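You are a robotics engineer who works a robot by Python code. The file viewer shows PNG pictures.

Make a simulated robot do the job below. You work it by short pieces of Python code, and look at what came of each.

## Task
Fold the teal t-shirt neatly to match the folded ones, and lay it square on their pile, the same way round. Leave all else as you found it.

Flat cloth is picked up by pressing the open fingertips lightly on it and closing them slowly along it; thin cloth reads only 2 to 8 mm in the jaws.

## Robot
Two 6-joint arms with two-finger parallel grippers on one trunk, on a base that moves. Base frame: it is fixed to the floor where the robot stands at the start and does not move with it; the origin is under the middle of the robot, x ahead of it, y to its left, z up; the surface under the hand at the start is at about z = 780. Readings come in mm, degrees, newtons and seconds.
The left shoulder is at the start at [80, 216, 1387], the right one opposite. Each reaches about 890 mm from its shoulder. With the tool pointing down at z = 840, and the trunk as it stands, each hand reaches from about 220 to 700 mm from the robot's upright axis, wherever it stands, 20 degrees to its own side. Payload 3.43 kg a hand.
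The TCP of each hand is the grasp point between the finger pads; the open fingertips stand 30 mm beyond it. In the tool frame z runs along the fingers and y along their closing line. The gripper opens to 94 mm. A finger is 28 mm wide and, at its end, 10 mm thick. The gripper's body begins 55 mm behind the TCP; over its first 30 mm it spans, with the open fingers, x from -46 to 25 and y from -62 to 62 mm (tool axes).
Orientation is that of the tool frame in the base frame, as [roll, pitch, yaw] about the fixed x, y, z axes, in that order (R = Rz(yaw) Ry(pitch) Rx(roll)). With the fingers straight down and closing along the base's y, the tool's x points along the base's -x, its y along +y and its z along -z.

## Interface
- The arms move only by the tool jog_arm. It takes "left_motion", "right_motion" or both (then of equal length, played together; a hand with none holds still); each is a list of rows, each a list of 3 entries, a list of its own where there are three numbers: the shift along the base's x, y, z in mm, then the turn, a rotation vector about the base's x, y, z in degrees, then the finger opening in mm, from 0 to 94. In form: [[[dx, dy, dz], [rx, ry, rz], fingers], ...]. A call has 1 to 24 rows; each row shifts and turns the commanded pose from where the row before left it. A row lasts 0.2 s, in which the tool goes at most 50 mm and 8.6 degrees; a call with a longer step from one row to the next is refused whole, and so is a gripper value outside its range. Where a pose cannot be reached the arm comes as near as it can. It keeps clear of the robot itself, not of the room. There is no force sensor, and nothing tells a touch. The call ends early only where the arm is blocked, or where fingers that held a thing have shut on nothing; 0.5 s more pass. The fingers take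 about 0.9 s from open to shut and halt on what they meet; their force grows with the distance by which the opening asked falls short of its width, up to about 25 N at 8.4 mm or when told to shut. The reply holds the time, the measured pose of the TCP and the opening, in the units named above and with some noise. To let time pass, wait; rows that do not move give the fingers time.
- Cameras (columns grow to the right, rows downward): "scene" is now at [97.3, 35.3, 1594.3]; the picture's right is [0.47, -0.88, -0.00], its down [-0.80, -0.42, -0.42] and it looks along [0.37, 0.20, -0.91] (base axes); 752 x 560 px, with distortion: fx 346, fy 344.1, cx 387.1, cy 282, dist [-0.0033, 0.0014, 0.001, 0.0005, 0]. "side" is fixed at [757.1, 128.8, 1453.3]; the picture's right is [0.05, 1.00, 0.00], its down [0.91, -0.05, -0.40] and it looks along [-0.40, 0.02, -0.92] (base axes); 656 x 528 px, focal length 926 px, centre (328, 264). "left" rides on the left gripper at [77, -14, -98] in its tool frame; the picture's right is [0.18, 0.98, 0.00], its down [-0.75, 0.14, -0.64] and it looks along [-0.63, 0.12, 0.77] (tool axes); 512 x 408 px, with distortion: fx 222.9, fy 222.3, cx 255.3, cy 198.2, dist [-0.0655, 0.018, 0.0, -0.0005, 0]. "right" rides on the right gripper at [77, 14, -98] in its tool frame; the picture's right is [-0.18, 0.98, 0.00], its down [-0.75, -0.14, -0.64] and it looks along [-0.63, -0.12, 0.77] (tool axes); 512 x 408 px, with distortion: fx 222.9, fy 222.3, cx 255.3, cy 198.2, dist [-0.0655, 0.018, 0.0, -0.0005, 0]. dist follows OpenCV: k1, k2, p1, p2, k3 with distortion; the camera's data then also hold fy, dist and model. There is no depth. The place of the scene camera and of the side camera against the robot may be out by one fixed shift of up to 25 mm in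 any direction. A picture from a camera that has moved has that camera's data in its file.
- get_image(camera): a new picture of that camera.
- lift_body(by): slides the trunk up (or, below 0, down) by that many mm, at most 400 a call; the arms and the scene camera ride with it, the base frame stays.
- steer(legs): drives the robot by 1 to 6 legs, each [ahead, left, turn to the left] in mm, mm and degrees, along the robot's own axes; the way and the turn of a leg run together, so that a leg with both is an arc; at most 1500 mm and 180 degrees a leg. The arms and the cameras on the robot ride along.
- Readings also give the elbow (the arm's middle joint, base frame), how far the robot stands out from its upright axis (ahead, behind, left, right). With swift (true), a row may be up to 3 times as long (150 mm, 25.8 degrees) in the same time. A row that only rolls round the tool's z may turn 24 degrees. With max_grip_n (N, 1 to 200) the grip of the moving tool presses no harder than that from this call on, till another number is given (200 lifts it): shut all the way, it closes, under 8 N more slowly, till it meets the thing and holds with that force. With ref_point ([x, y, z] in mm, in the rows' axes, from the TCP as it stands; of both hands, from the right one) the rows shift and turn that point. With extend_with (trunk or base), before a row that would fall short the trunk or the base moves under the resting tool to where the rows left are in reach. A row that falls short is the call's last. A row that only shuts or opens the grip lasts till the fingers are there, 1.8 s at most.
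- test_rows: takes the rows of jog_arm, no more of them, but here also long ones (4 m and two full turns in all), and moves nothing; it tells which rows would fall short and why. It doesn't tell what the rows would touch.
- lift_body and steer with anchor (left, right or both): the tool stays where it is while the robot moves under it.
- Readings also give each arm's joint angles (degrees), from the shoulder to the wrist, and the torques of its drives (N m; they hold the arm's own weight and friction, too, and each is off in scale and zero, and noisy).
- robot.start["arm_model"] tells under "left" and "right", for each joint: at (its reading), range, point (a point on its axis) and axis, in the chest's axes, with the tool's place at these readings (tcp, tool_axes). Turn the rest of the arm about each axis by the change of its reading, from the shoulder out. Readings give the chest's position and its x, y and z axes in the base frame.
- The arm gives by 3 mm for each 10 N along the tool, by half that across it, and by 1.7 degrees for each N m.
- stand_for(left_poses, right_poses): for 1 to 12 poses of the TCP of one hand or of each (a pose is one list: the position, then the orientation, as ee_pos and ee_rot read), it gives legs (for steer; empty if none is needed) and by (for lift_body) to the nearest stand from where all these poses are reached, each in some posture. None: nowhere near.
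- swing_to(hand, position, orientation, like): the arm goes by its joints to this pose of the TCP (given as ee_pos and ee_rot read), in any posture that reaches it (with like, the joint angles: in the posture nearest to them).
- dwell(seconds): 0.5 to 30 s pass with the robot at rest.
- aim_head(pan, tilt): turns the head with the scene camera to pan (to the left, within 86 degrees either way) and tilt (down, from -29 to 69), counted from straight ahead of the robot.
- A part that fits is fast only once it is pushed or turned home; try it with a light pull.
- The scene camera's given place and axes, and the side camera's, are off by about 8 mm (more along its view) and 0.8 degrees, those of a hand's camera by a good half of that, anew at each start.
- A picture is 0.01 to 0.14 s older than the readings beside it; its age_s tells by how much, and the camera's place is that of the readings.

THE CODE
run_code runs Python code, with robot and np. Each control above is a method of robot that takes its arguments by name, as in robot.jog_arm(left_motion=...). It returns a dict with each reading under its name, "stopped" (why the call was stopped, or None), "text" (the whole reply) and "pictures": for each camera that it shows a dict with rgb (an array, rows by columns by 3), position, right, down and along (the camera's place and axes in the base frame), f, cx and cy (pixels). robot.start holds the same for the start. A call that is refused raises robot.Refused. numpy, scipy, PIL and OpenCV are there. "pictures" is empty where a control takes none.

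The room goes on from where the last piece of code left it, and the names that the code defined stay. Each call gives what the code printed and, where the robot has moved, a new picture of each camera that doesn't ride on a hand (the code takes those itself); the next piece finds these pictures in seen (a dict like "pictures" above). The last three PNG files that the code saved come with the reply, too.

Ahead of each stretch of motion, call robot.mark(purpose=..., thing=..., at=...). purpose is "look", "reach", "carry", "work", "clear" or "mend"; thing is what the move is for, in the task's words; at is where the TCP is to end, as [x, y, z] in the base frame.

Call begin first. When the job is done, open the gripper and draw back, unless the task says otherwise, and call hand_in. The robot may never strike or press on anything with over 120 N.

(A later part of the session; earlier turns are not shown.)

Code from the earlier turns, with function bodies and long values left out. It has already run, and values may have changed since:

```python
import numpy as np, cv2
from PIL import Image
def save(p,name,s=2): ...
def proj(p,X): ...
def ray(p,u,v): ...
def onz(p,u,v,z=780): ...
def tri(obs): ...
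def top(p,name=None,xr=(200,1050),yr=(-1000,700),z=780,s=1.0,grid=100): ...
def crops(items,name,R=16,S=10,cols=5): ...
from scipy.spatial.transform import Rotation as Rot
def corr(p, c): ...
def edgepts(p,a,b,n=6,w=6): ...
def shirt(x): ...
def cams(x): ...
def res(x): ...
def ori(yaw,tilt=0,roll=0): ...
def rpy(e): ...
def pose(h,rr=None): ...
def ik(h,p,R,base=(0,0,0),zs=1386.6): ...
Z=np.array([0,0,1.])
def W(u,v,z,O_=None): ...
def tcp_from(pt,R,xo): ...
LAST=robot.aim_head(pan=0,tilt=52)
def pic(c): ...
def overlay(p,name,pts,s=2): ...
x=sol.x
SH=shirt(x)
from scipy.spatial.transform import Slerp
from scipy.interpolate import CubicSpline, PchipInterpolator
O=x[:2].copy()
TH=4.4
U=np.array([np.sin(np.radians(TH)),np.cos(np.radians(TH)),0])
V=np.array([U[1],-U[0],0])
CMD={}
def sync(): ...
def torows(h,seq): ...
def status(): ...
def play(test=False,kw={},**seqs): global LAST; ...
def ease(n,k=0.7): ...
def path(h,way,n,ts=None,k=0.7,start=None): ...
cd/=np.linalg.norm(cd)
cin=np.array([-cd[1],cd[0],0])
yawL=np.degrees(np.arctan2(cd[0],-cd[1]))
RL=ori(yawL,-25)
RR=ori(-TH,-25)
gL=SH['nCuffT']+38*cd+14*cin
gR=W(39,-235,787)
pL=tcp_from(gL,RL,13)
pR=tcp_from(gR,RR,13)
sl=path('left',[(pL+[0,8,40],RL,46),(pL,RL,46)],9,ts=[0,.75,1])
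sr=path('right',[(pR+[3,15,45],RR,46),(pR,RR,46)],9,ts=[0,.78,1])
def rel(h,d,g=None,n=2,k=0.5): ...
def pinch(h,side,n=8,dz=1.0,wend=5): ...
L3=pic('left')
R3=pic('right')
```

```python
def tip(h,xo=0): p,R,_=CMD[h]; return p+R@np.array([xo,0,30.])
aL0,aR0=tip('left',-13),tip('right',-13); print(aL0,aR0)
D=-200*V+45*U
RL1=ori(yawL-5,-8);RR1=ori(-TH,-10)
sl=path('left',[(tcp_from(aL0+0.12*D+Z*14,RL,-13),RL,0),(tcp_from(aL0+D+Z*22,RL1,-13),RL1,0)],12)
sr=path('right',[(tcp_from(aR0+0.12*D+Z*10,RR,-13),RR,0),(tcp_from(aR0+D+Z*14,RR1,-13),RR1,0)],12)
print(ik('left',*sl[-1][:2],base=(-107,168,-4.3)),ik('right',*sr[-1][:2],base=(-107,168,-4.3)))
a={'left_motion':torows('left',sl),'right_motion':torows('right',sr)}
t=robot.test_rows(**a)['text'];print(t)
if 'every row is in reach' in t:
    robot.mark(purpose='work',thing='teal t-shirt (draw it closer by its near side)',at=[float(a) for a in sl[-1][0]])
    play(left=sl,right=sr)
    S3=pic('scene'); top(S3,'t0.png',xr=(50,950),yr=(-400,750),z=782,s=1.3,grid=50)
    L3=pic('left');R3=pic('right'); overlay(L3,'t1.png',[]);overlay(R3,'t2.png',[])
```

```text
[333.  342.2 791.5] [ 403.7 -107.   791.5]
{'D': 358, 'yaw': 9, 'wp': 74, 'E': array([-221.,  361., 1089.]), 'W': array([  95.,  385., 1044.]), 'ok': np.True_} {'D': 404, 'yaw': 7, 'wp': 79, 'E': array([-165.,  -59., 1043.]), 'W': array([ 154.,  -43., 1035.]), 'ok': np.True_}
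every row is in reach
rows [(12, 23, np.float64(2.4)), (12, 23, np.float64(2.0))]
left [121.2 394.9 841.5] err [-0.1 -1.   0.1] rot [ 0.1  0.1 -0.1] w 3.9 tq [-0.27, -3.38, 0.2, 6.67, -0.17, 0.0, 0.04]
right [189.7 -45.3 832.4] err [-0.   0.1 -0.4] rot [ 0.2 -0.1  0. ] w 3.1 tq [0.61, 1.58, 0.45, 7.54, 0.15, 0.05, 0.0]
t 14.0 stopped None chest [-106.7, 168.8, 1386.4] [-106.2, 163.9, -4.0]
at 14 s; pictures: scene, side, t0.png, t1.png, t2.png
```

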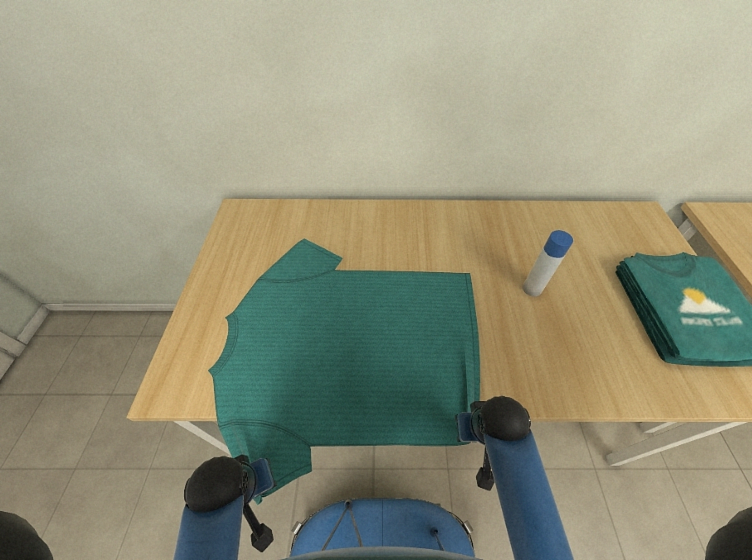

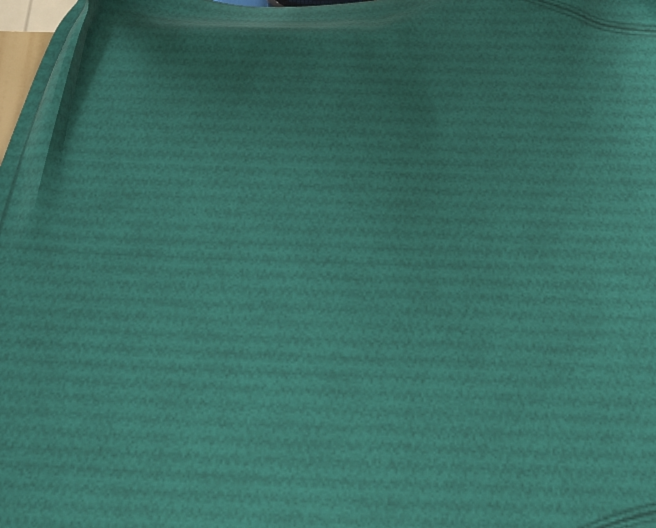

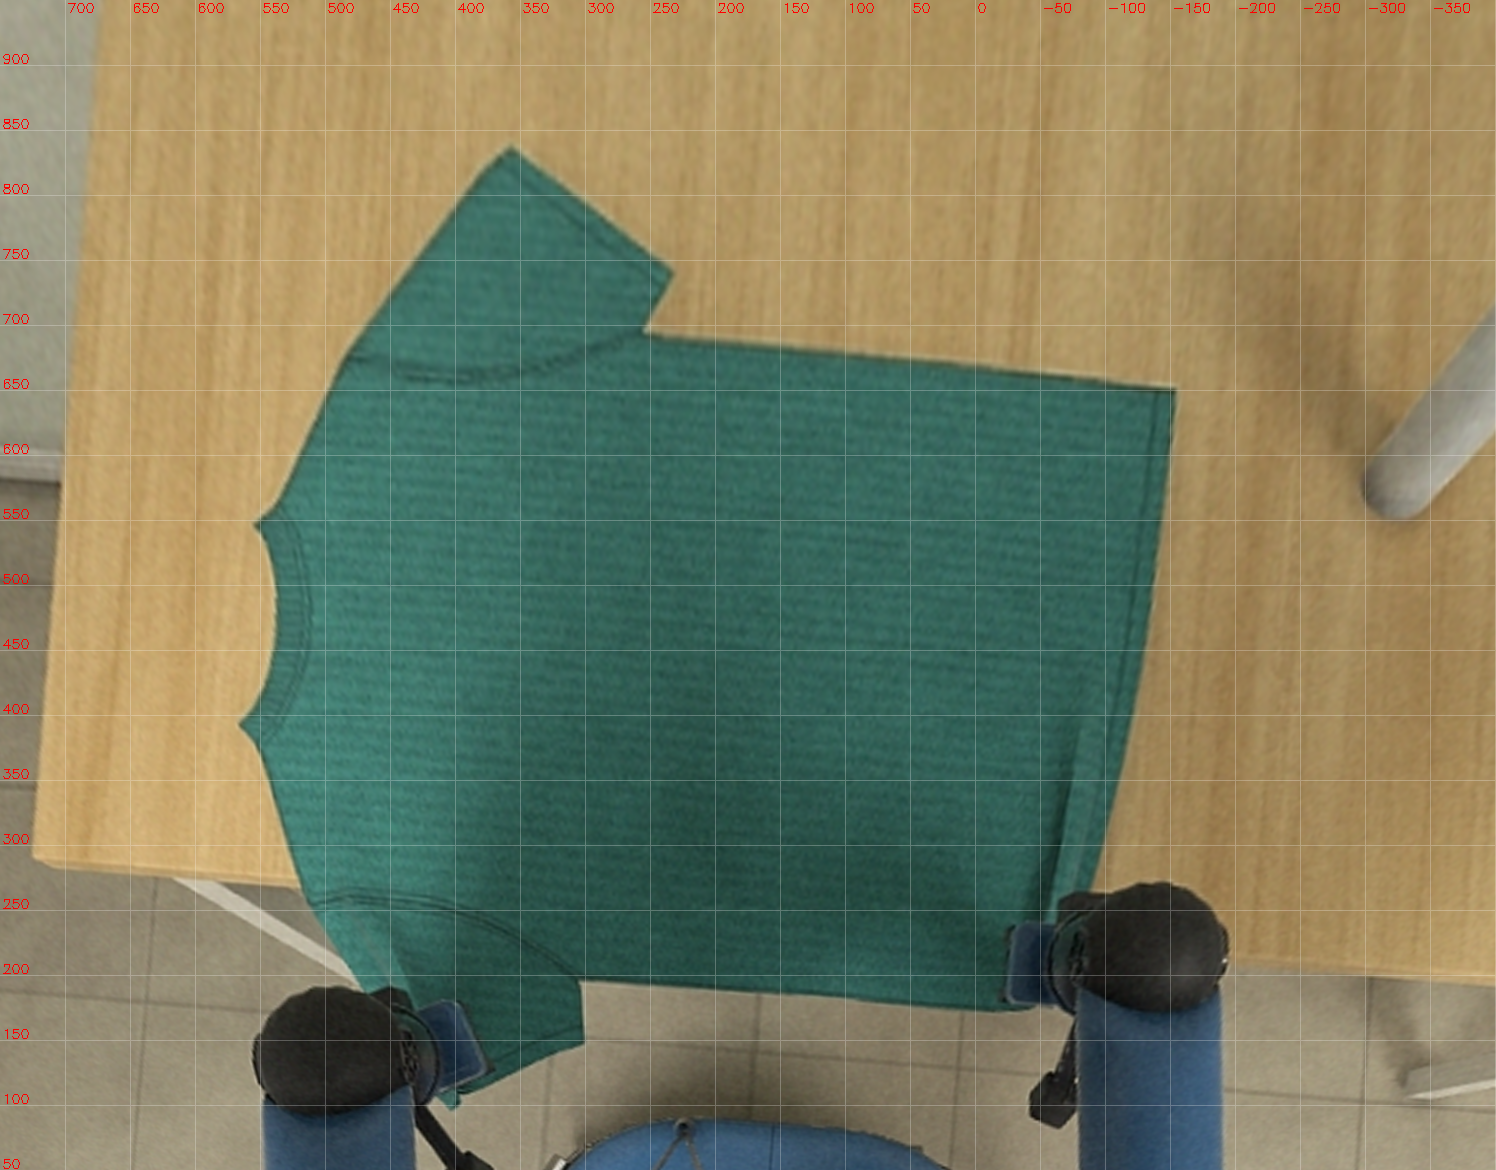

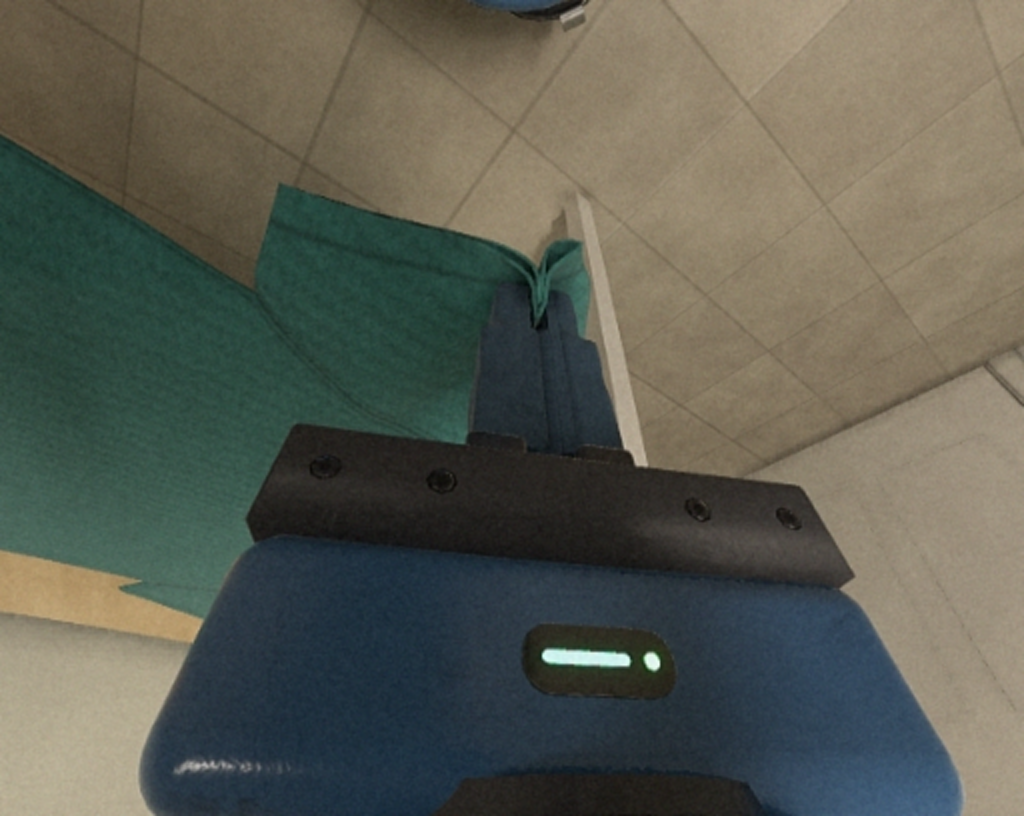

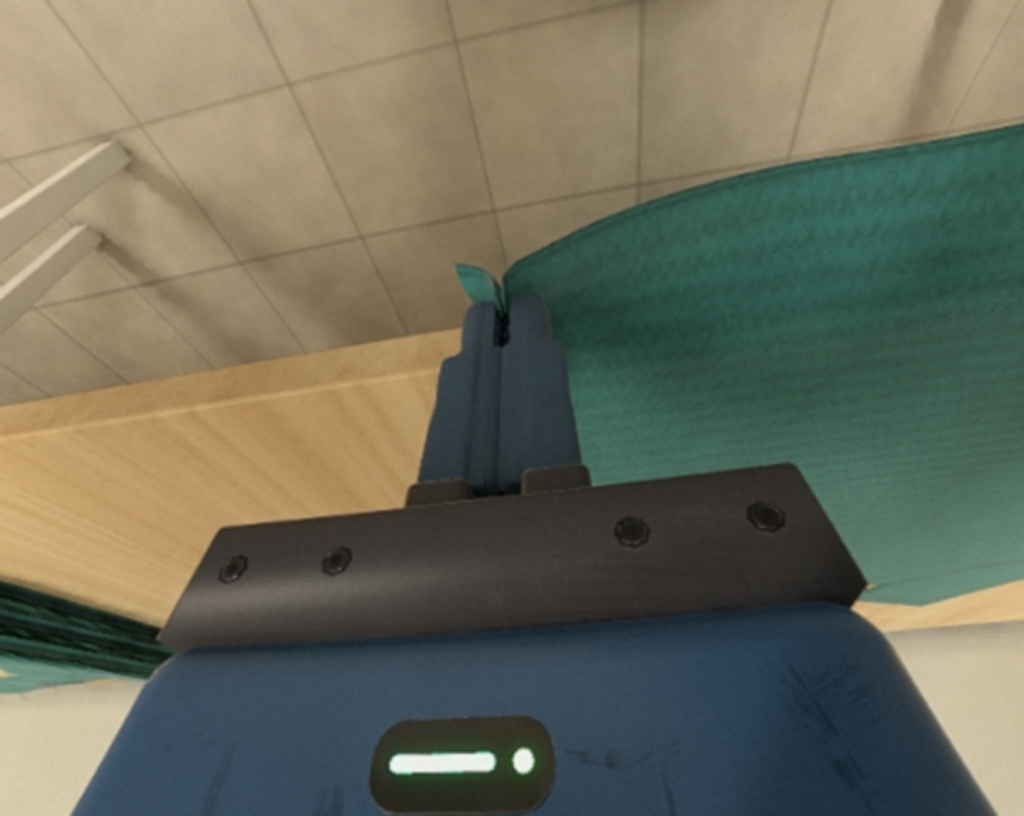

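```python
def setframe(o,th):
    global O,TH,U,V
    O=np.array(o,float);TH=th;U=np.array([np.sin(np.radians(TH)),np.cos(np.radians(TH)),0]); V=np.array([U[1],-U[0],0])
setframe([404,-131],5.4)
def uv(p): d=np.array(p[:2])-O; return np.array([d@U[:2],d@V[:2]]+list(p[2:]))
aL,aR=uv(tip('left',-13)),uv(tip('right',-13)); print(aL,aR)
def arc(h,xo,a0,a1,vf,H,R1,n,k=0.7,g=0):
    R0=CMD[h][1]; s=ease(n,k); Rs=Slerp([0,1],Rot.from_matrix([R0,R1]))(np.clip(s,0,1)).as_matrix(); out=[]
    for t,R in zip(s,Rs):
        c=0.5-0.5*np.cos(np.pi*t); u=a0[0]+(a1[0]-a0[0])*t; v=a0[1]+(a1[1]-a0[1])*c
        z=a0[2]+(a1[2]-a0[2])*c+(H-(a0[2]+a1[2])/2)*np.sin(np.pi*t)
        out.append((tcp_from(W(u,v,z),R,xo),R,g))
    return out
B=(-107,168,-4.3)
for tl,tr in [(0,20),(10,30),(20,40)]:
    RL2=ori(-TH-27,tl);RR2=ori(-TH,tr)
    sl=arc('left',-13,aL,[aL[0],28,800],-139,782+160,RL2,18); sr=arc('right',-13,aR,[aR[0],-80,802],-139,782+64,RR2,18)
    for h,s in (('left',sl),('right',sr)): print(h,[(q['D'],q.get('wp')) for q in [ik(h,p,R,B) for p,R,g in s[2::3]]])
    play(test=True,left=sl,right=sr)
```

```text
[ 505.9 -316.   813.5] [  65.4 -203.3  805.5]
left [(323, 83), (296, 102), (359, 115), (478, 106), (562, 93), (595, 86)]
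right [(398, 85), (404, 96), (443, 106), (502, 109), (549, 108), (570, 107)]
rows [(18, 42, np.float64(4.3)), (18, 16, np.float64(2.3))]
left hand would fall short: row 8, 9 (row 8: joint 5 at its end (1 is at the shoulder); short by 37.0 mm and 4.0 degrees; another posture of the arm reaches the last pose; with extend_with the robot looks for a place from which the rows are in reach)
left [(324, 85), (301, 106), (374, 119), (501, 112), (590, 98), (624, 90)]
right [(400, 86), (411, 99), (459, 110), (529, 114), (584, 112), (609, 111)]
rows [(18, 42, np.float64(4.5)), (18, 17, np.float64(3.1))]
left hand would fall short: row 7, 8, 9, 10 (row 7: joint 5 at its end (1 is at the shoulder); short by 23.0 mm and 3.0 degrees; another posture of the arm reaches the last pose; with extend_with the robot looks for a place from which the rows are in reach)
right hand would fall short: row 9, 10, 11, 12, 14 (row 9: joint 5 at its end (1 is at the shoulder); short by 7.0 mm and 2.0 degrees; the last pose is in reach with the trunk moved by 50.0 mm; with extend_with the robot looks for a place from which the rows are in reach)
left [(325, 86), (308, 110), (391, 124), (527, 116), (621, 101), (658, 91)]
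right [(402, 88), (418, 102), (476, 114), (557, 117), (620, 115), (650, 112)]
rows [(18, 43, np.float64(4.7)), (18, 17, np.float64(3.9))]
left hand would fall short: row 6, 7, 8, 9, 10, 11 (row 6: joint 5 at its end (1 is at the shoulder); short by 5.0 mm and 1.0 degrees; another posture of the arm reaches the last pose; with extend_with the robot looks for a place from which the rows are in reach)
right hand would fall short: row 8, 9, 10, 11, 12, 13, 14, 16 (row 8: joint 5 at its end (1 is at the shoulder); short by 9.0 mm and 2.0 degrees; the last pose is in reach with the trunk moved by 50.0 mm; with extend_with the robot looks for a place from which the rows are in reach)
at 14 s; pictures: scene, side
```

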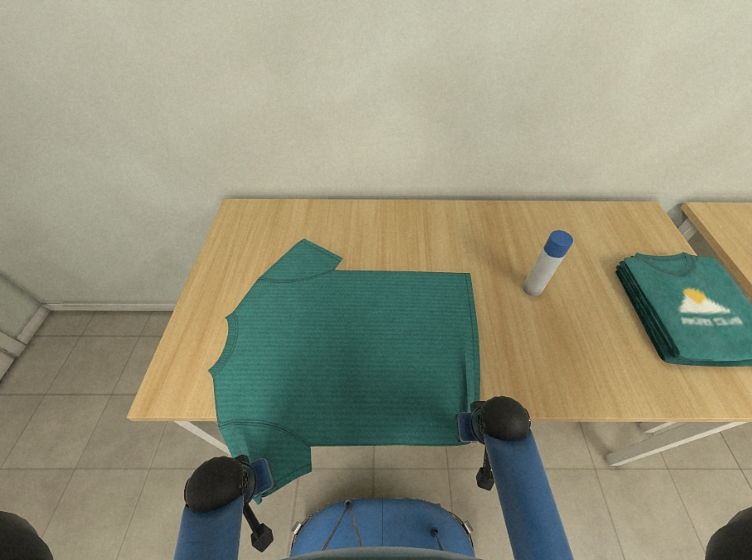

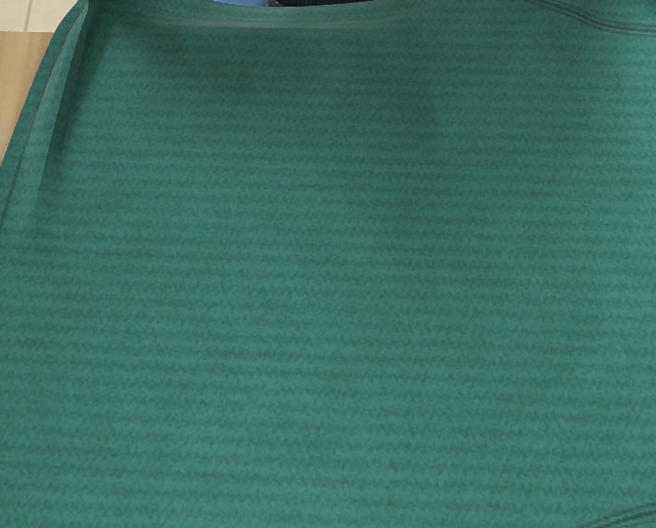

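```python
def arc2(xo,a0,a1,H,y0,y1,t0,t1,n,k=0.7,g=0,pw=2.5):
    out=[]
    for t in ease(n,k):
        c=0.5-0.5*np.cos(np.pi*t); u=a0[0]+(a1[0]-a0[0])*t; v=a0[1]+(a1[1]-a0[1])*c
        z=a0[2]+(a1[2]-a0[2])*c+(H-(a0[2]+a1[2])/2)*np.sin(np.pi*t)
        R=ori(y0+(y1-y0)*t,t0+(t1-t0)*t**pw)
        out.append((tcp_from(W(u,v,z),R,xo),R,g))
    return out
sl=arc2(-13,aL,[aL[0],26,802],782+150,yawL-5,-TH-25,-8,20,20,pw=5); sr=arc2(-13,aR,[aR[0],-82,803],782+62,-4.4,-TH,-10,36,20,pw=2.6)
for h,s in (('left',sl),('right',sr)): print(h,[(q['D'],q.get('wp')) for q in [ik(h,p,R,B) for p,R,g in s[1::2]]])
def go(purpose,thing,**seqs):
    t=robot.test_rows(**{h+'_motion':torows(h,s) for h,s in seqs.items()})['text']
    if 'every row is in reach' not in t: print('NOT MOVED',t); return False
    robot.mark(purpose=purpose,thing=thing,at=[float(a) for a in list(seqs.values())[0][-1][0]])
    play(**seqs); return True
def look(xr=(150,950),yr=(-300,750),z=784,s=1.4):
    global S3,L3,R3,D3
    S3=pic('scene'); top(S3,'t0.png',xr=xr,yr=yr,z=z,s=s,grid=50)
    L3=pic('left');R3=pic('right');D3=pic('side')
    Image.fromarray(np.hstack([L3['rgb'],R3['rgb']])).resize((1792,714),Image.BICUBIC).save('t1.png')
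    top(D3,'t2.png',xr=(200,700),yr=(-150,480),z=z,s=1.6,grid=50)
if go('work','near side of the teal t-shirt (fold it in)',left=sl,right=sr): look()
```

```text
left [(341, 77), (317, 84), (300, 94), (309, 104), (356, 109), (428, 108), (505, 104), (573, 100), (624, 96), (656, 92)]
right [(399, 80), (393, 82), (391, 86), (399, 91), (423, 98), (463, 104), (513, 109), (563, 112), (605, 113), (631, 113)]
NOT MOVED right hand would fall short: row 15, 16, 17, 18 (row 15: joint 5 at its end (1 is at the shoulder); short by 8.0 mm and 4.0 degrees; the last pose is in reach with the trunk moved by 50.0 mm; with extend_with the robot looks for a place from which the rows are in reach)
at 14 s; pictures: scene, side
```

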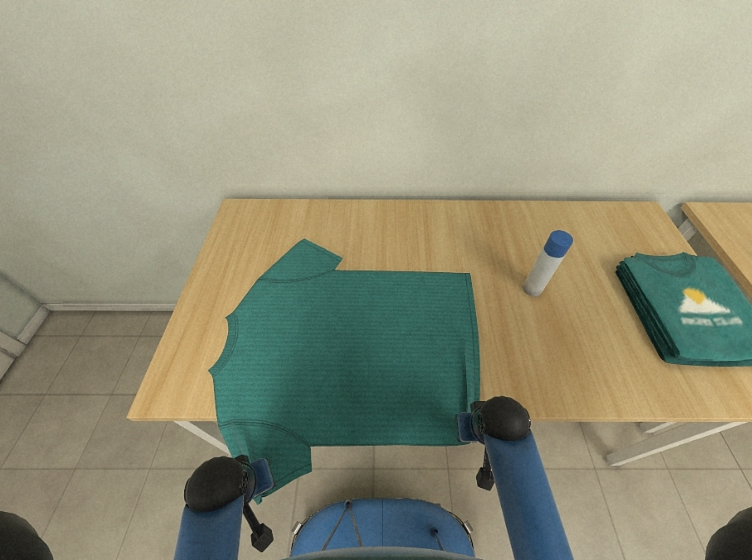

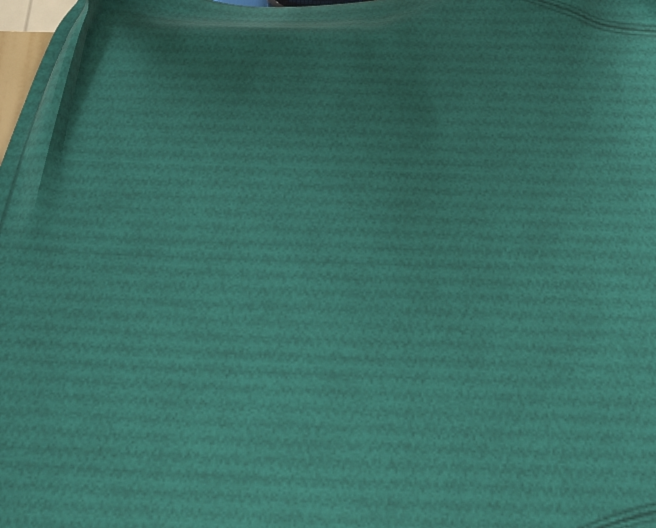

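```python
sr=arc2(-13,aR,[aR[0],-82,803],782+62,-4.4,-TH,-10,30,20,pw=3.2)
if go('work','near side of the teal t-shirt (fold it in)',left=sl,right=sr): look()
```

```text
NOT MOVED right hand would fall short: row 18 (row 18: joint 5 at its end (1 is at the shoulder); short by 3.0 mm and 3.0 degrees; the last pose is in reach with the trunk moved by 50.0 mm; with extend_with the robot looks for a place from which the rows are in reach)
at 14 s; pictures: scene, side
```

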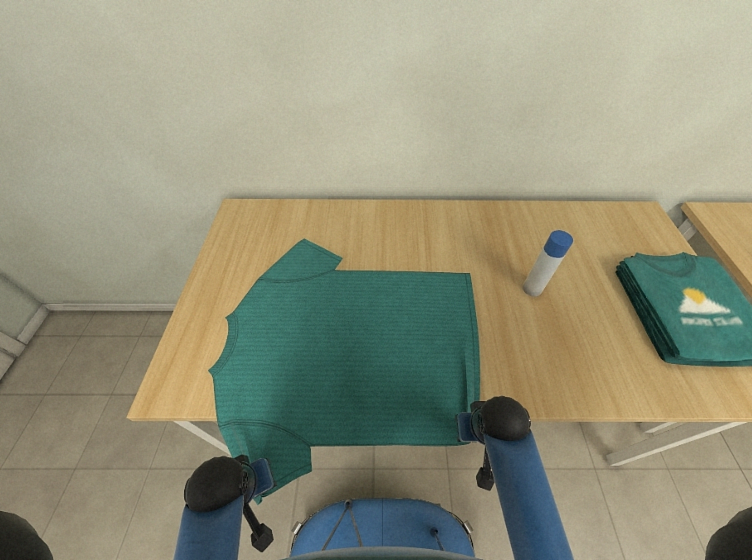

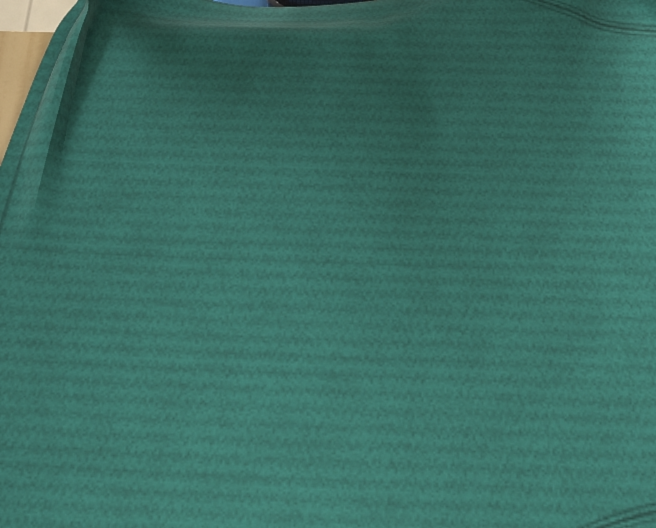

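```python
sr=arc2(-13,aR,[aR[0],-82,803],782+62,-4.4,-TH,-10,26,20,pw=3.0)
if go('work','near side of the teal t-shirt (fold it in)',left=sl,right=sr): look()
```

```text
NOT MOVED right hand would fall short: row 19 (row 19: joint 5 at its end (1 is at the shoulder); short by 2.0 mm and 3.0 degrees; the last pose is in reach with the trunk moved by 50.0 mm; with extend_with the robot looks for a place from which the rows are in reach)
at 14 s; pictures: scene, side
```

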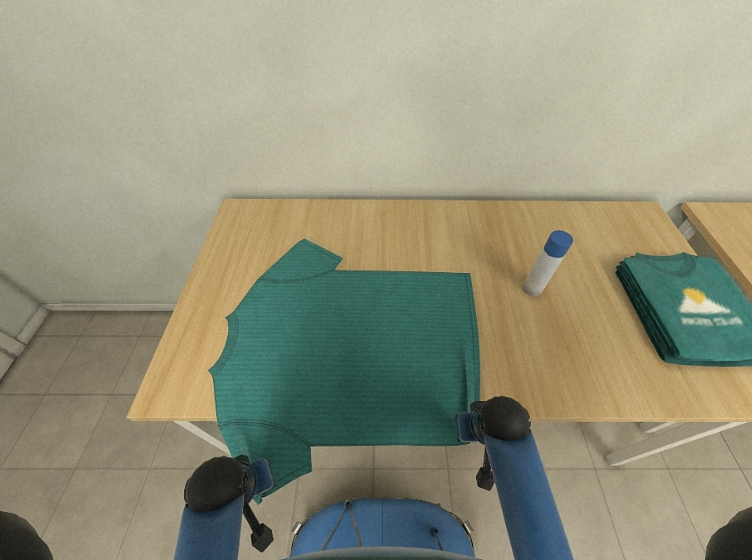

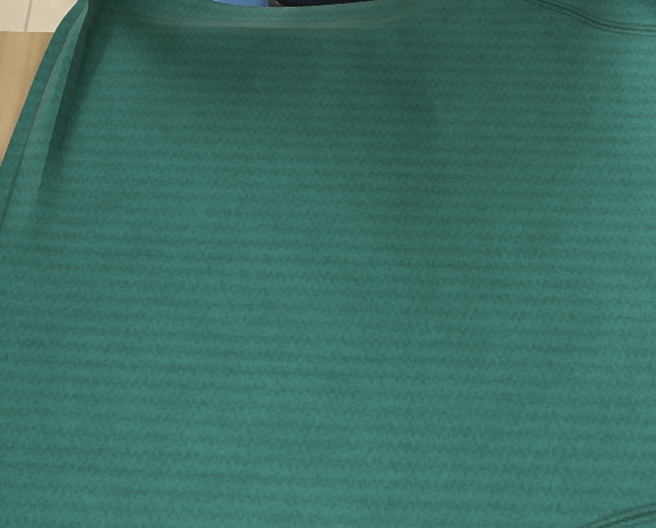

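```python
def ik(h,p,R,base=(0,0,0),zs=1386.6):
    B=Rot.from_euler('z',base[2],degrees=True).as_matrix(); p=B.T@(np.array(p,float)-[base[0],base[1],0]); R=B.T@R
    s=np.array([79.7,215.6 if h=='left' else -215.6,zs]); w=p-205*R[:,2]; d=w-s
    yaw=np.arctan2(d[1],d[0]); hr=np.hypot(d[0],d[1]); D=np.linalg.norm(d); a,b=364.3,319.7
    if D>a+b: return dict(D=round(D),ok=False)
    el=np.arctan2(d[2],hr); A=np.arccos((a*a+D*D-b*b)/(2*a*D)); Bb=np.arccos((b*b+D*D-a*a)/(2*b*D))
    e=np.array([np.cos(yaw),np.sin(yaw),0]); E=s+a*(np.cos(el-A)*e+[0,0,np.sin(el-A)])
    fe=el+Bb+np.radians(6.65); f=np.cos(fe)*e+np.sin(fe)*Z
    wp=np.degrees(np.arccos(f@R[:,2]))
    n1=np.cross(f,e if abs(np.sin(fe))>1e-6 else Z); side=np.cross(Z,e); dn=np.cross(side,f)
    t=R[:,2]-f*(f@R[:,2]); j5=np.degrees(np.arctan2(t@side,t@dn))
    ax=np.cross(f,R[:,2]); ax/=np.linalg.norm(ax); j7=np.degrees(np.arctan2(np.cross(ax,R[:,1])@R[:,2],ax@R[:,1]))
    return dict(D=round(D),yaw=round(np.degrees(yaw)),wp=round(wp),j5=round(j5),j7=round(j7),E=np.round(B@E+[base[0],base[1],0]),W=np.round(B@w+[base[0],base[1],0]),ok=bool(wp<114))
print(ik('left',*pose('left'),B),LAST['left_joint angles'])
for tr in (24,22,20,18):
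    sr=arc2(-13,aR,[aR[0],-82,803],782+62,-4.4,-TH,-10,tr,20,pw=2.6)
    if go('work','near side of the teal t-shirt (fold it in)',left=sl,right=sr): print(tr); look(); break
```

```text
{'D': 358, 'yaw': 8, 'wp': 81, 'j5': 3, 'j7': -19, 'E': array([-221.,  364., 1089.]), 'W': array([  95.,  384., 1045.]), 'ok': True} [7.6, -41.1, 0.0, 129.8, -2.7, -81.2, 19.4]
rows [(20, 38, np.float64(4.6)), (20, 14, np.float64(3.5))]
left [476.2 370.7 834.4] err [ 0.4 -0.5 -0.2] rot [-0.   0.1  0.1] w 3.5 tq [0.67, 17.75, 0.09, 6.22, -0.15, -0.36, -0.07]
right [328.5 -57.8 835.9] err [-0.3  0.4  0.2] rot [ 0.1 -2.   0.2] w 3.1 tq [0.59, 12.22, 0.6, 6.6, 0.11, -0.36, 0.12]
t 18.8 stopped None chest [-106.2, 168.8, 1386.4] [-106.2, 163.9, -4.0]
24
at 19 s; pictures: scene, side, t0.png, t1.png, t2.png
```

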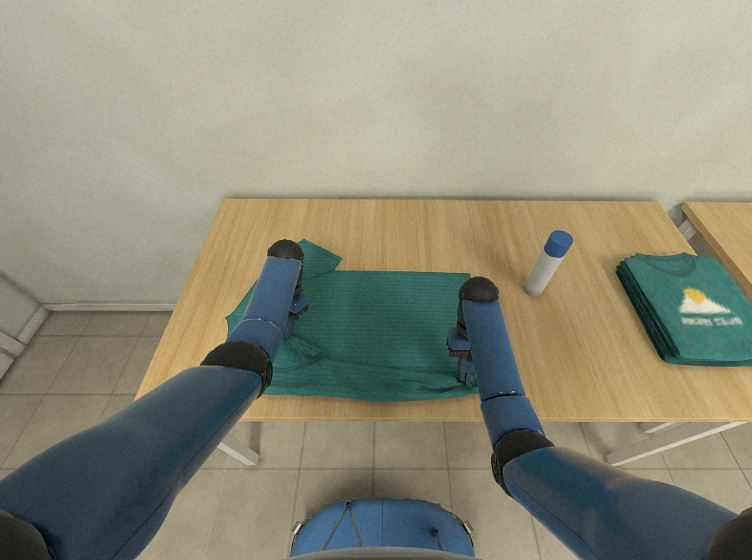

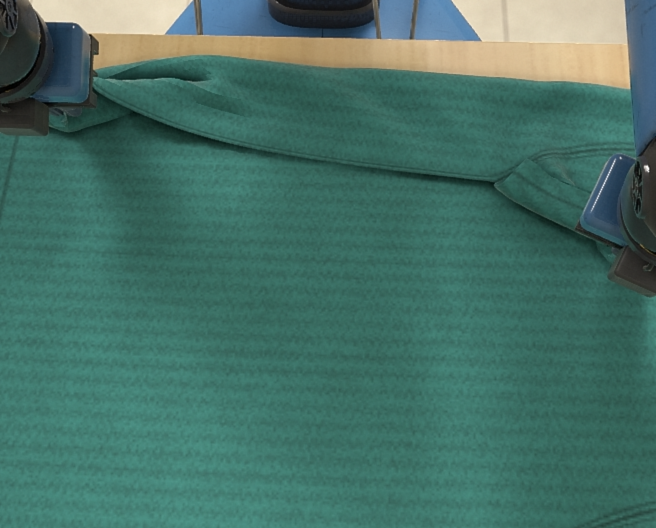

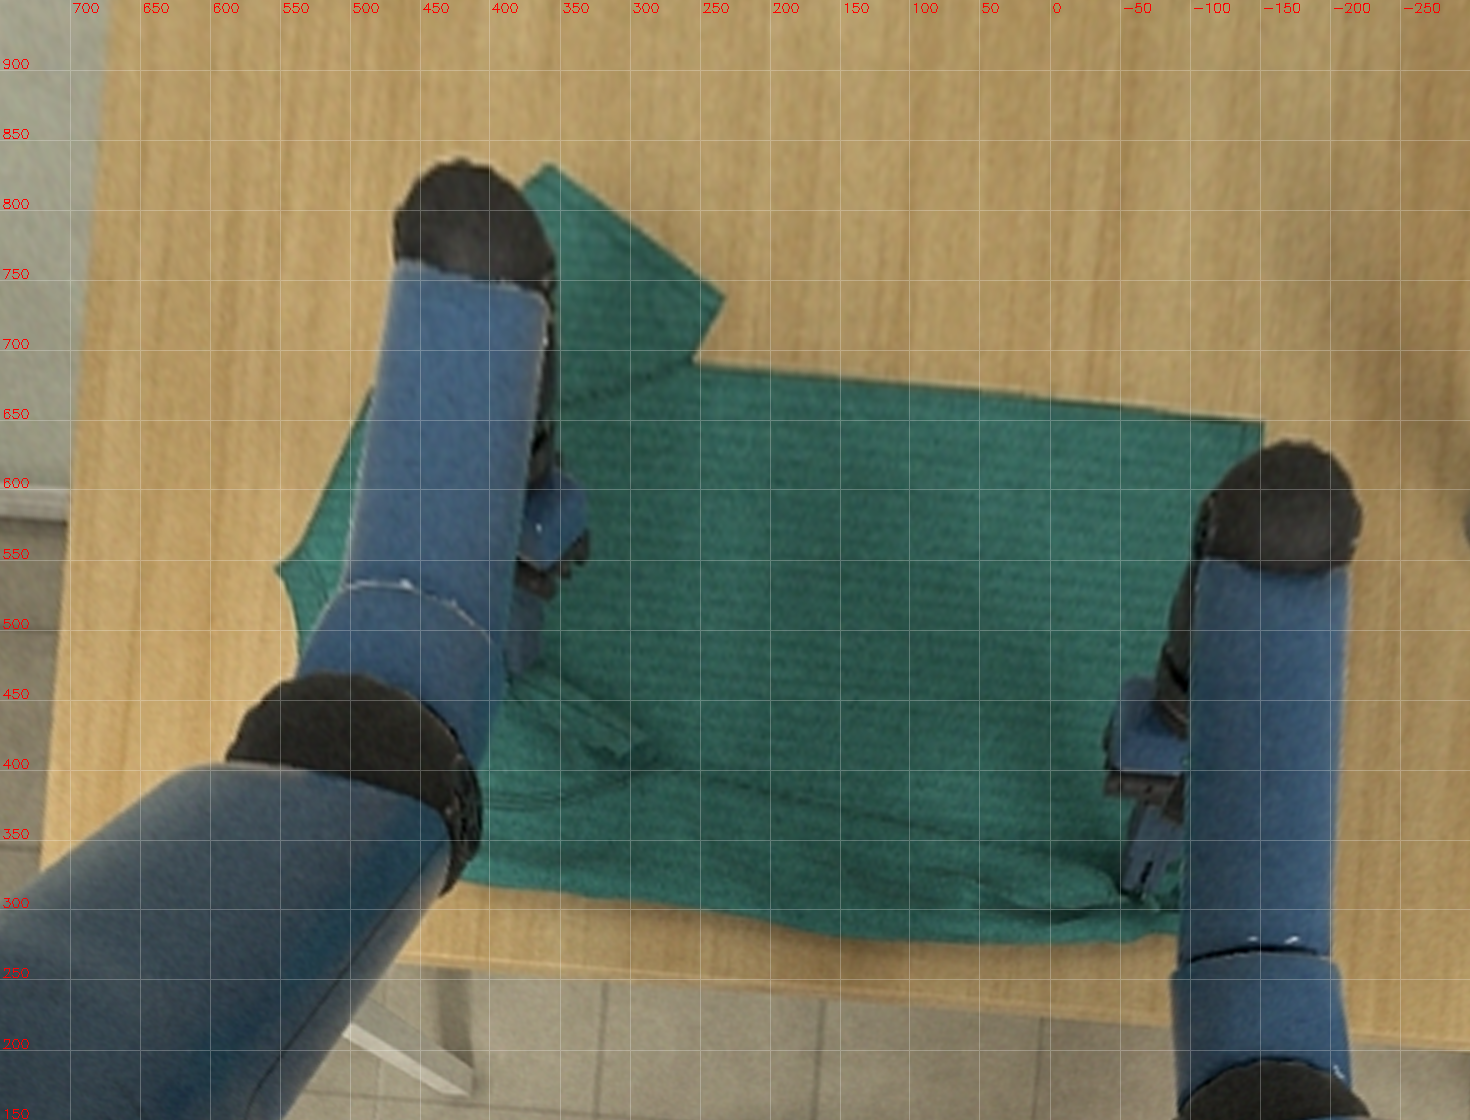

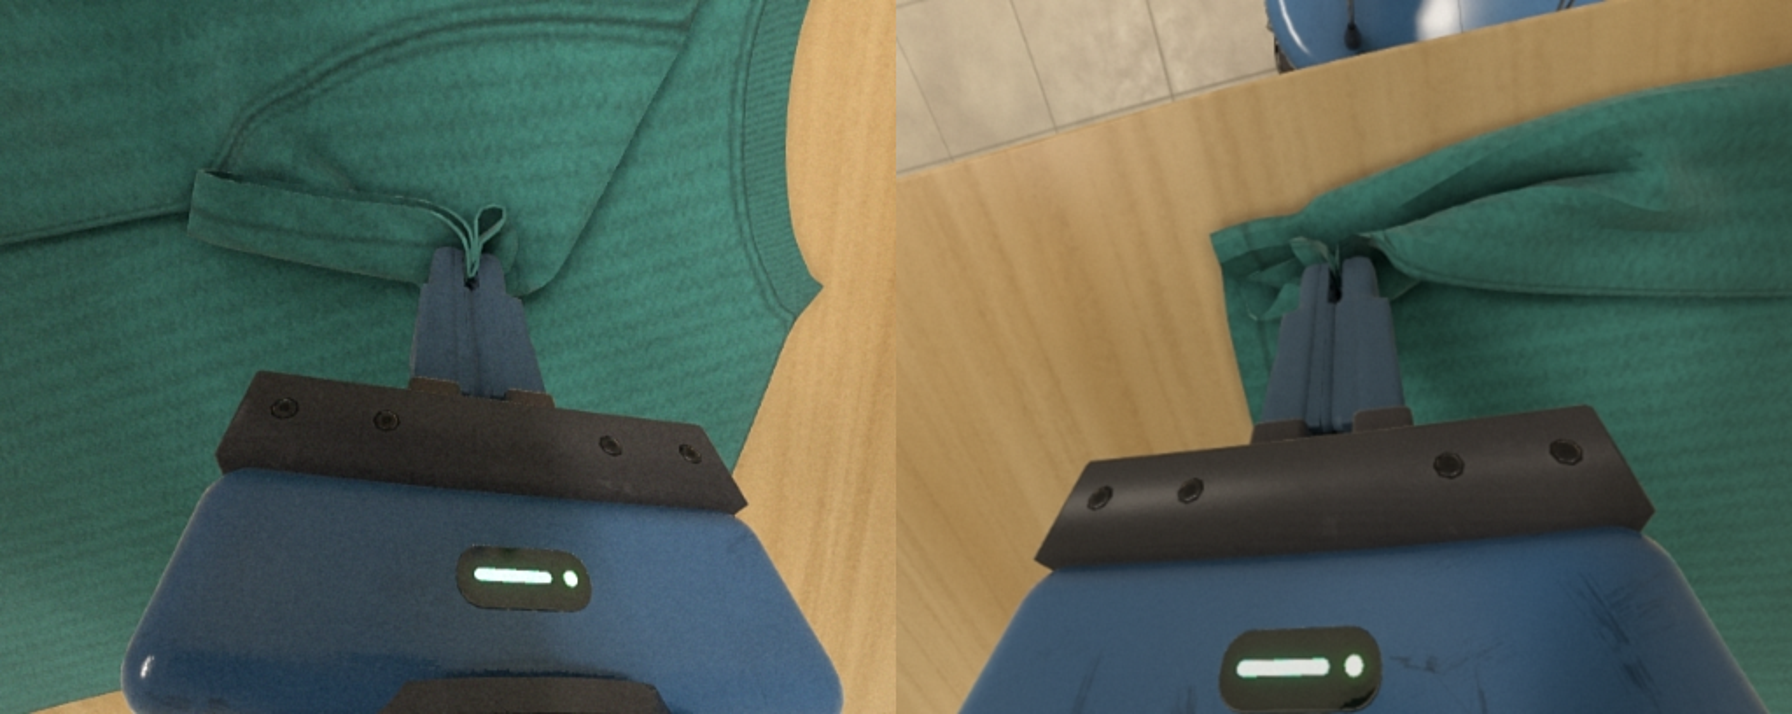

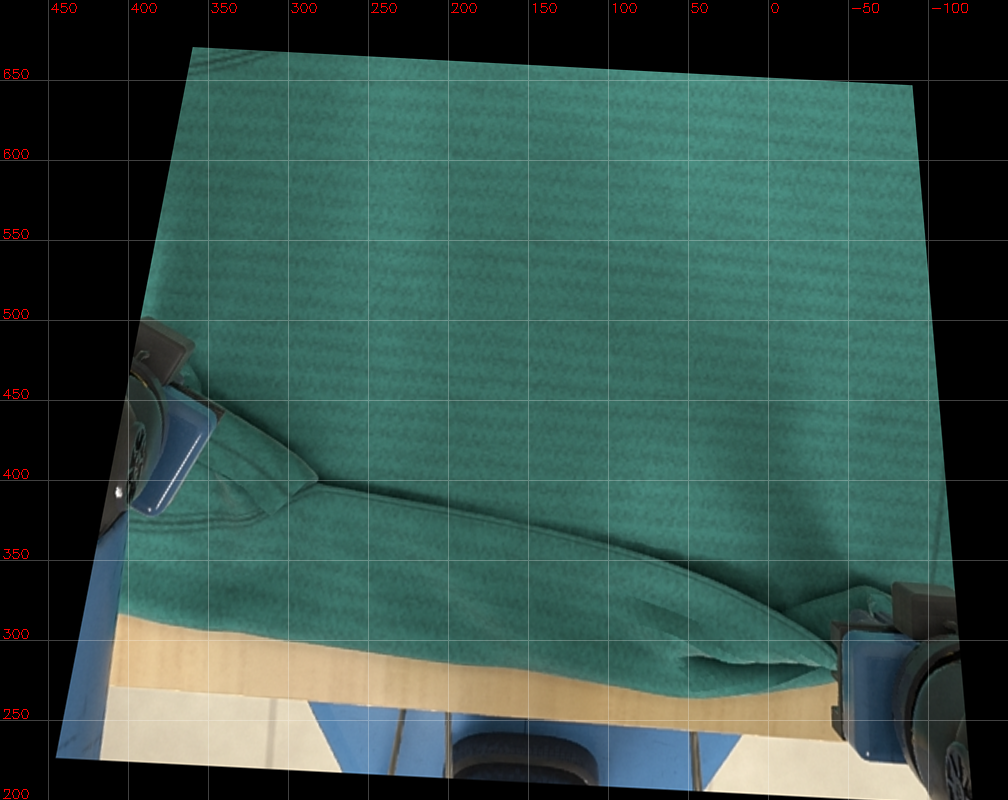

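```python
def stroke(h,steps,n,xo=-13,k=0.5,ts=None):
    p,R,g=CMD[h]; a=tip(h,xo); f=np.cross(R[:,1],Z); f/=np.linalg.norm(f); l=np.cross(Z,f); way=[]
    for fw,lf,z,g in steps:
        q=a+fw*f+lf*l; q[2]=z; way.append((tcp_from(q,R,xo),R,g))
    return path(h,way,n,k=k,ts=ts)
sl=stroke('left',[(3,0,796,12),(12,-2,793,26),(32,-4,792,36)],6,ts=[0,.33,.66,1])
sr=stroke('right',[(3,-2,797,12),(12,-8,794,26),(32,-14,793,38)],6,ts=[0,.33,.66,1])
if go('work','cuff and hem corner of the teal t-shirt (let go and stroke flat)',left=sl,right=sr): look()
```

```text
rows [(6, 10, np.float64(0.0)), (6, 10, np.float64(0.0))]
left [501.6 350.9 824. ] err [ 0.2 -0.6 -0.6] rot [-0.1 -0.  -0.1] w 36.3 tq [0.17, 20.23, 0.19, 5.4, -0.16, -0.34, 0.02]
right [359.1 -74.8 826.1] err [-0.3  0.4  0.4] rot [-0.3 -1.8  0.2] w 37.8 tq [0.05, 13.36, 0.62, 7.28, 0.1, -0.58, 0.07]
t 20.9 stopped None chest [-106.1, 168.9, 1386.4] [-106.2, 163.9, -4.0]
at 21 s; pictures: scene, side, t0.png, t1.png, t2.png
```

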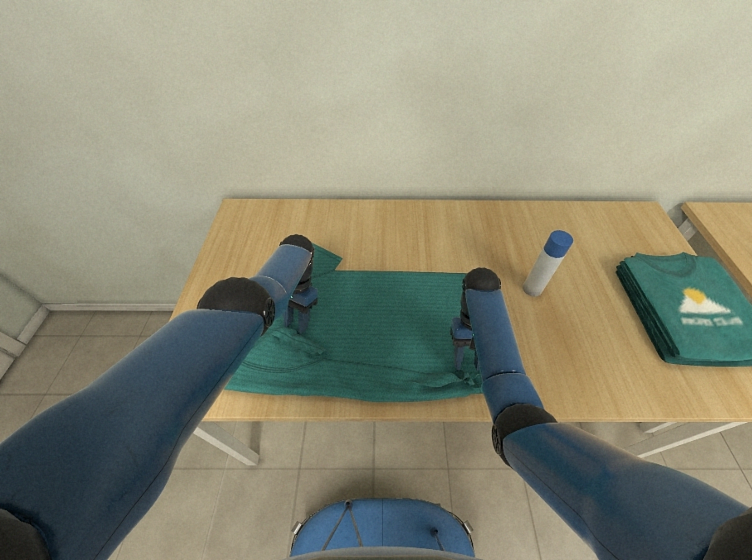

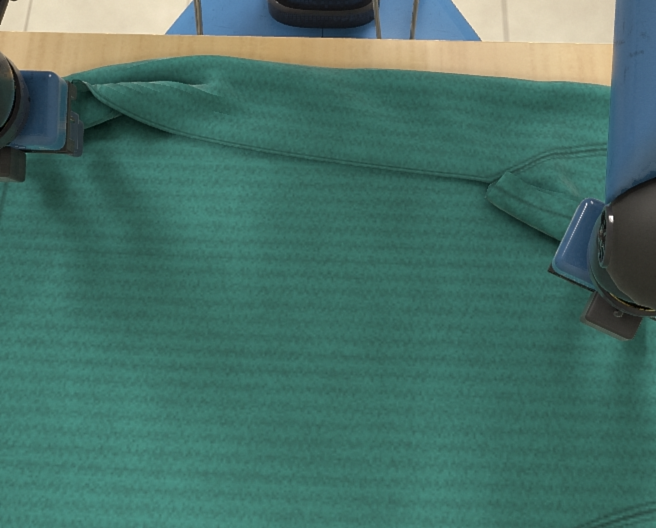

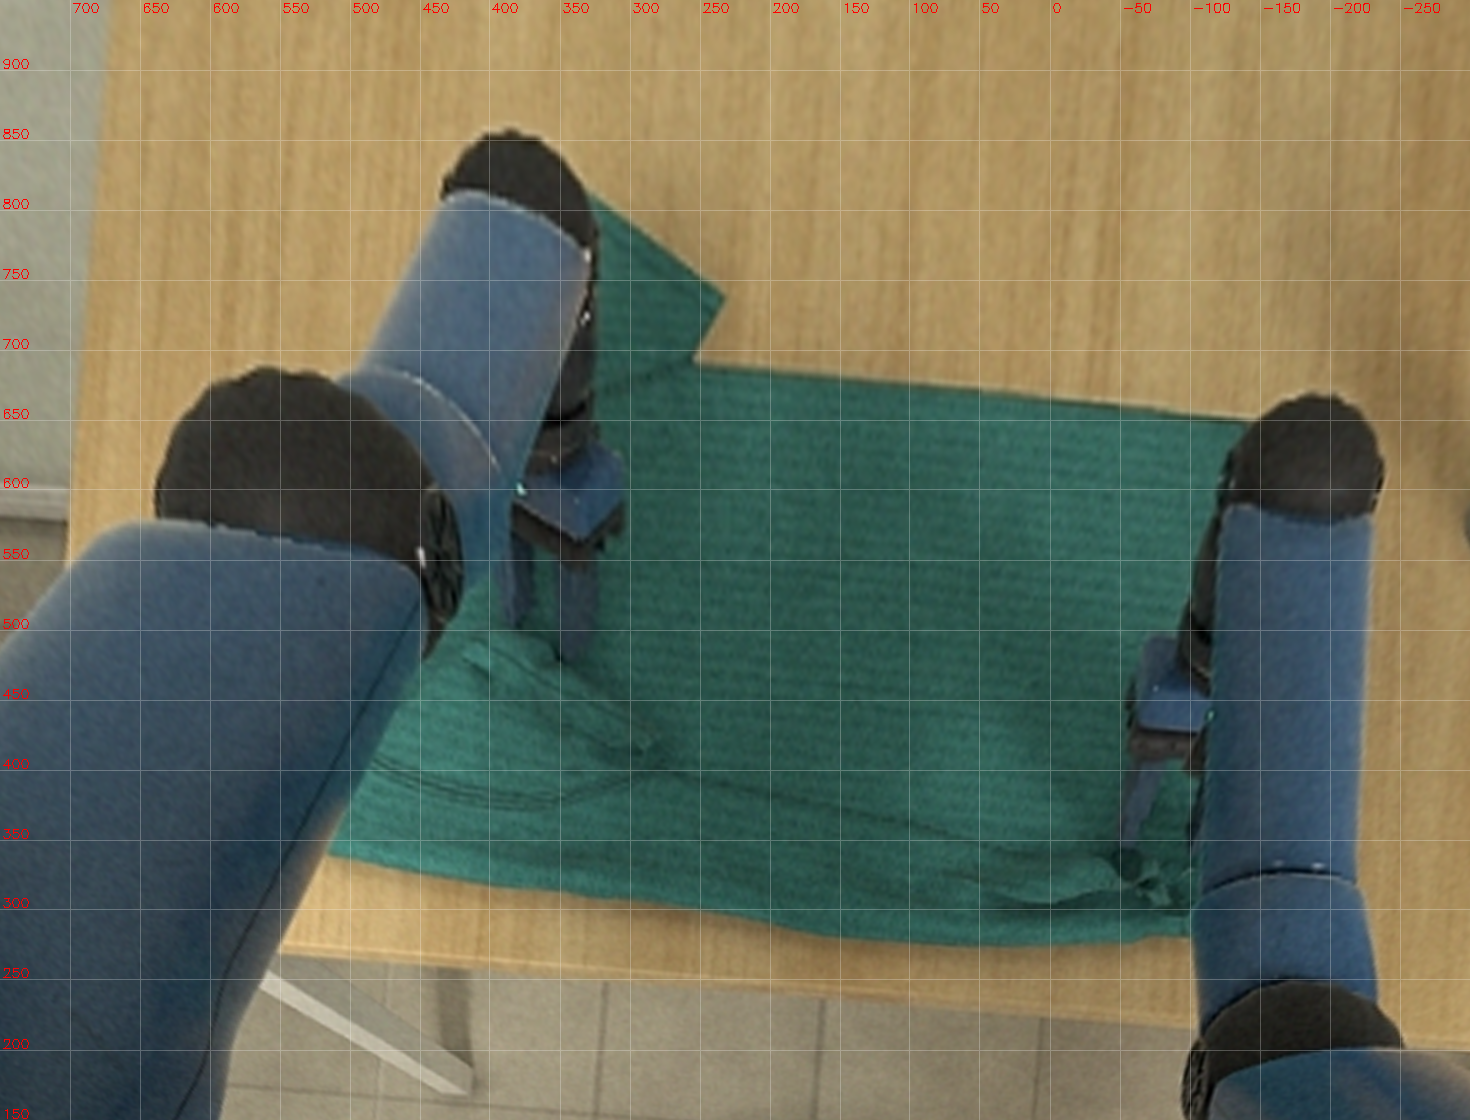

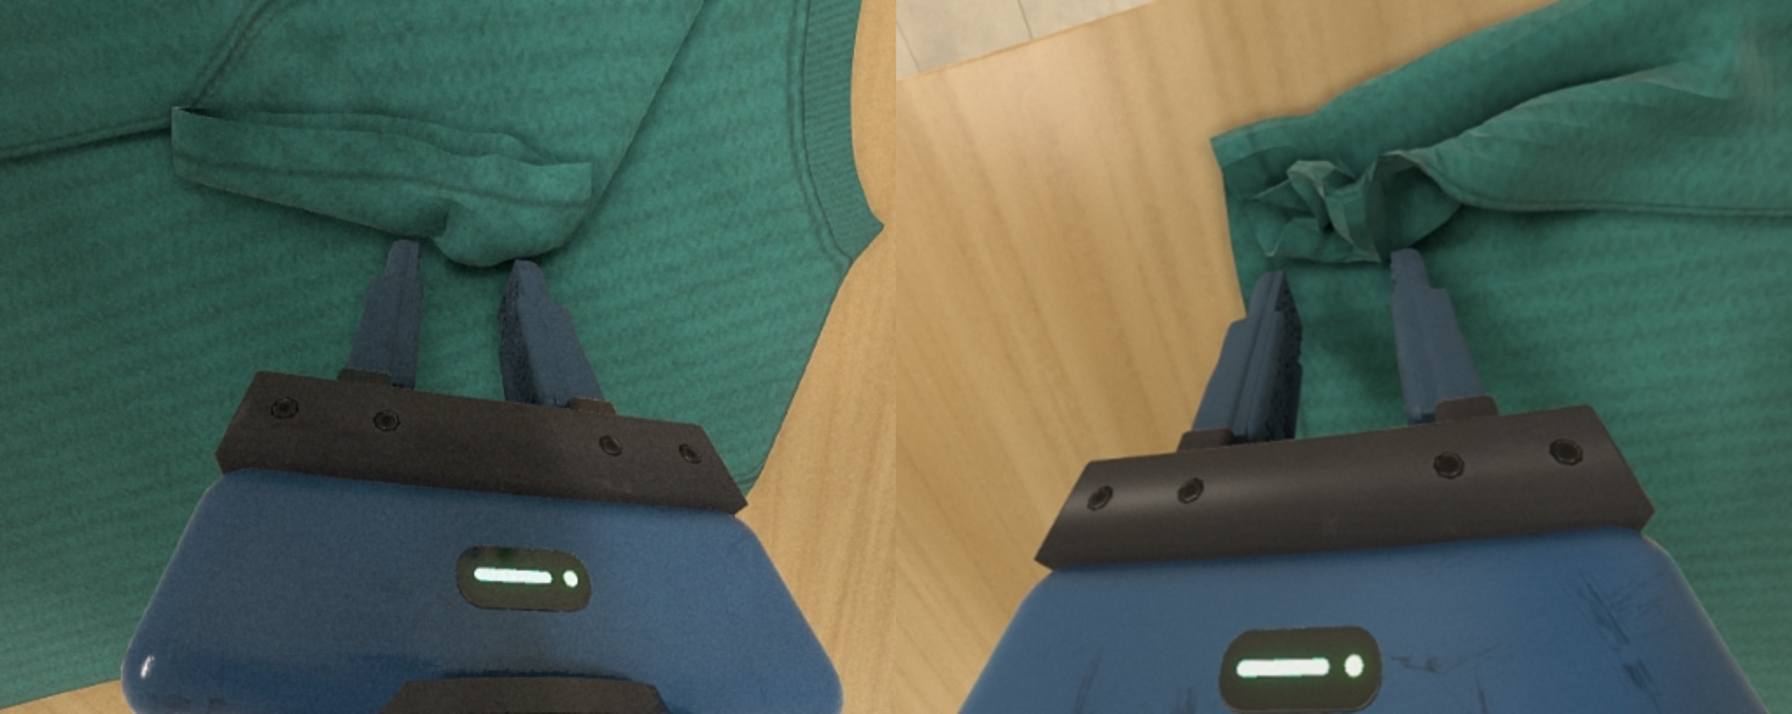

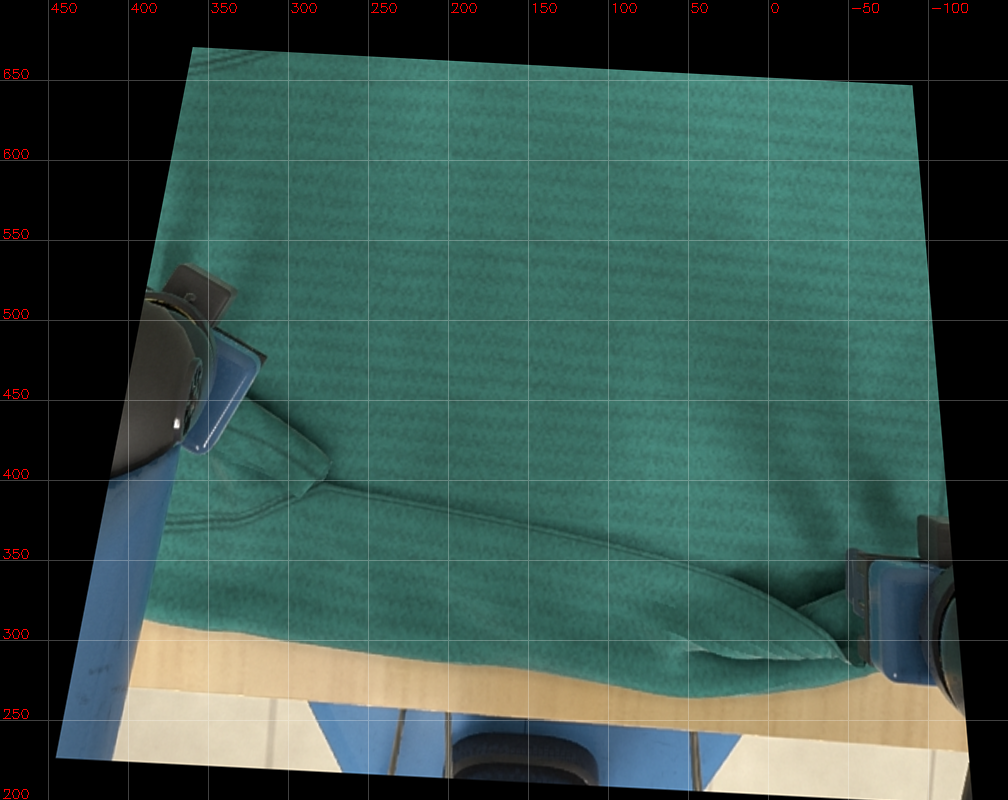

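```python
Image.fromarray(R3['rgb']).crop((150,20,450,190)).resize((1500,850),Image.BICUBIC).save('t0.png')
top(R3,'t1.png',xr=(240,380),yr=(-140,80),z=790,s=6,grid=20)
top(L3,'t2.png',xr=(340,540),yr=(240,520),z=789,s=5,grid=20)
```

```text
at 21 s; pictures: t0.png, t1.png, t2.png
```

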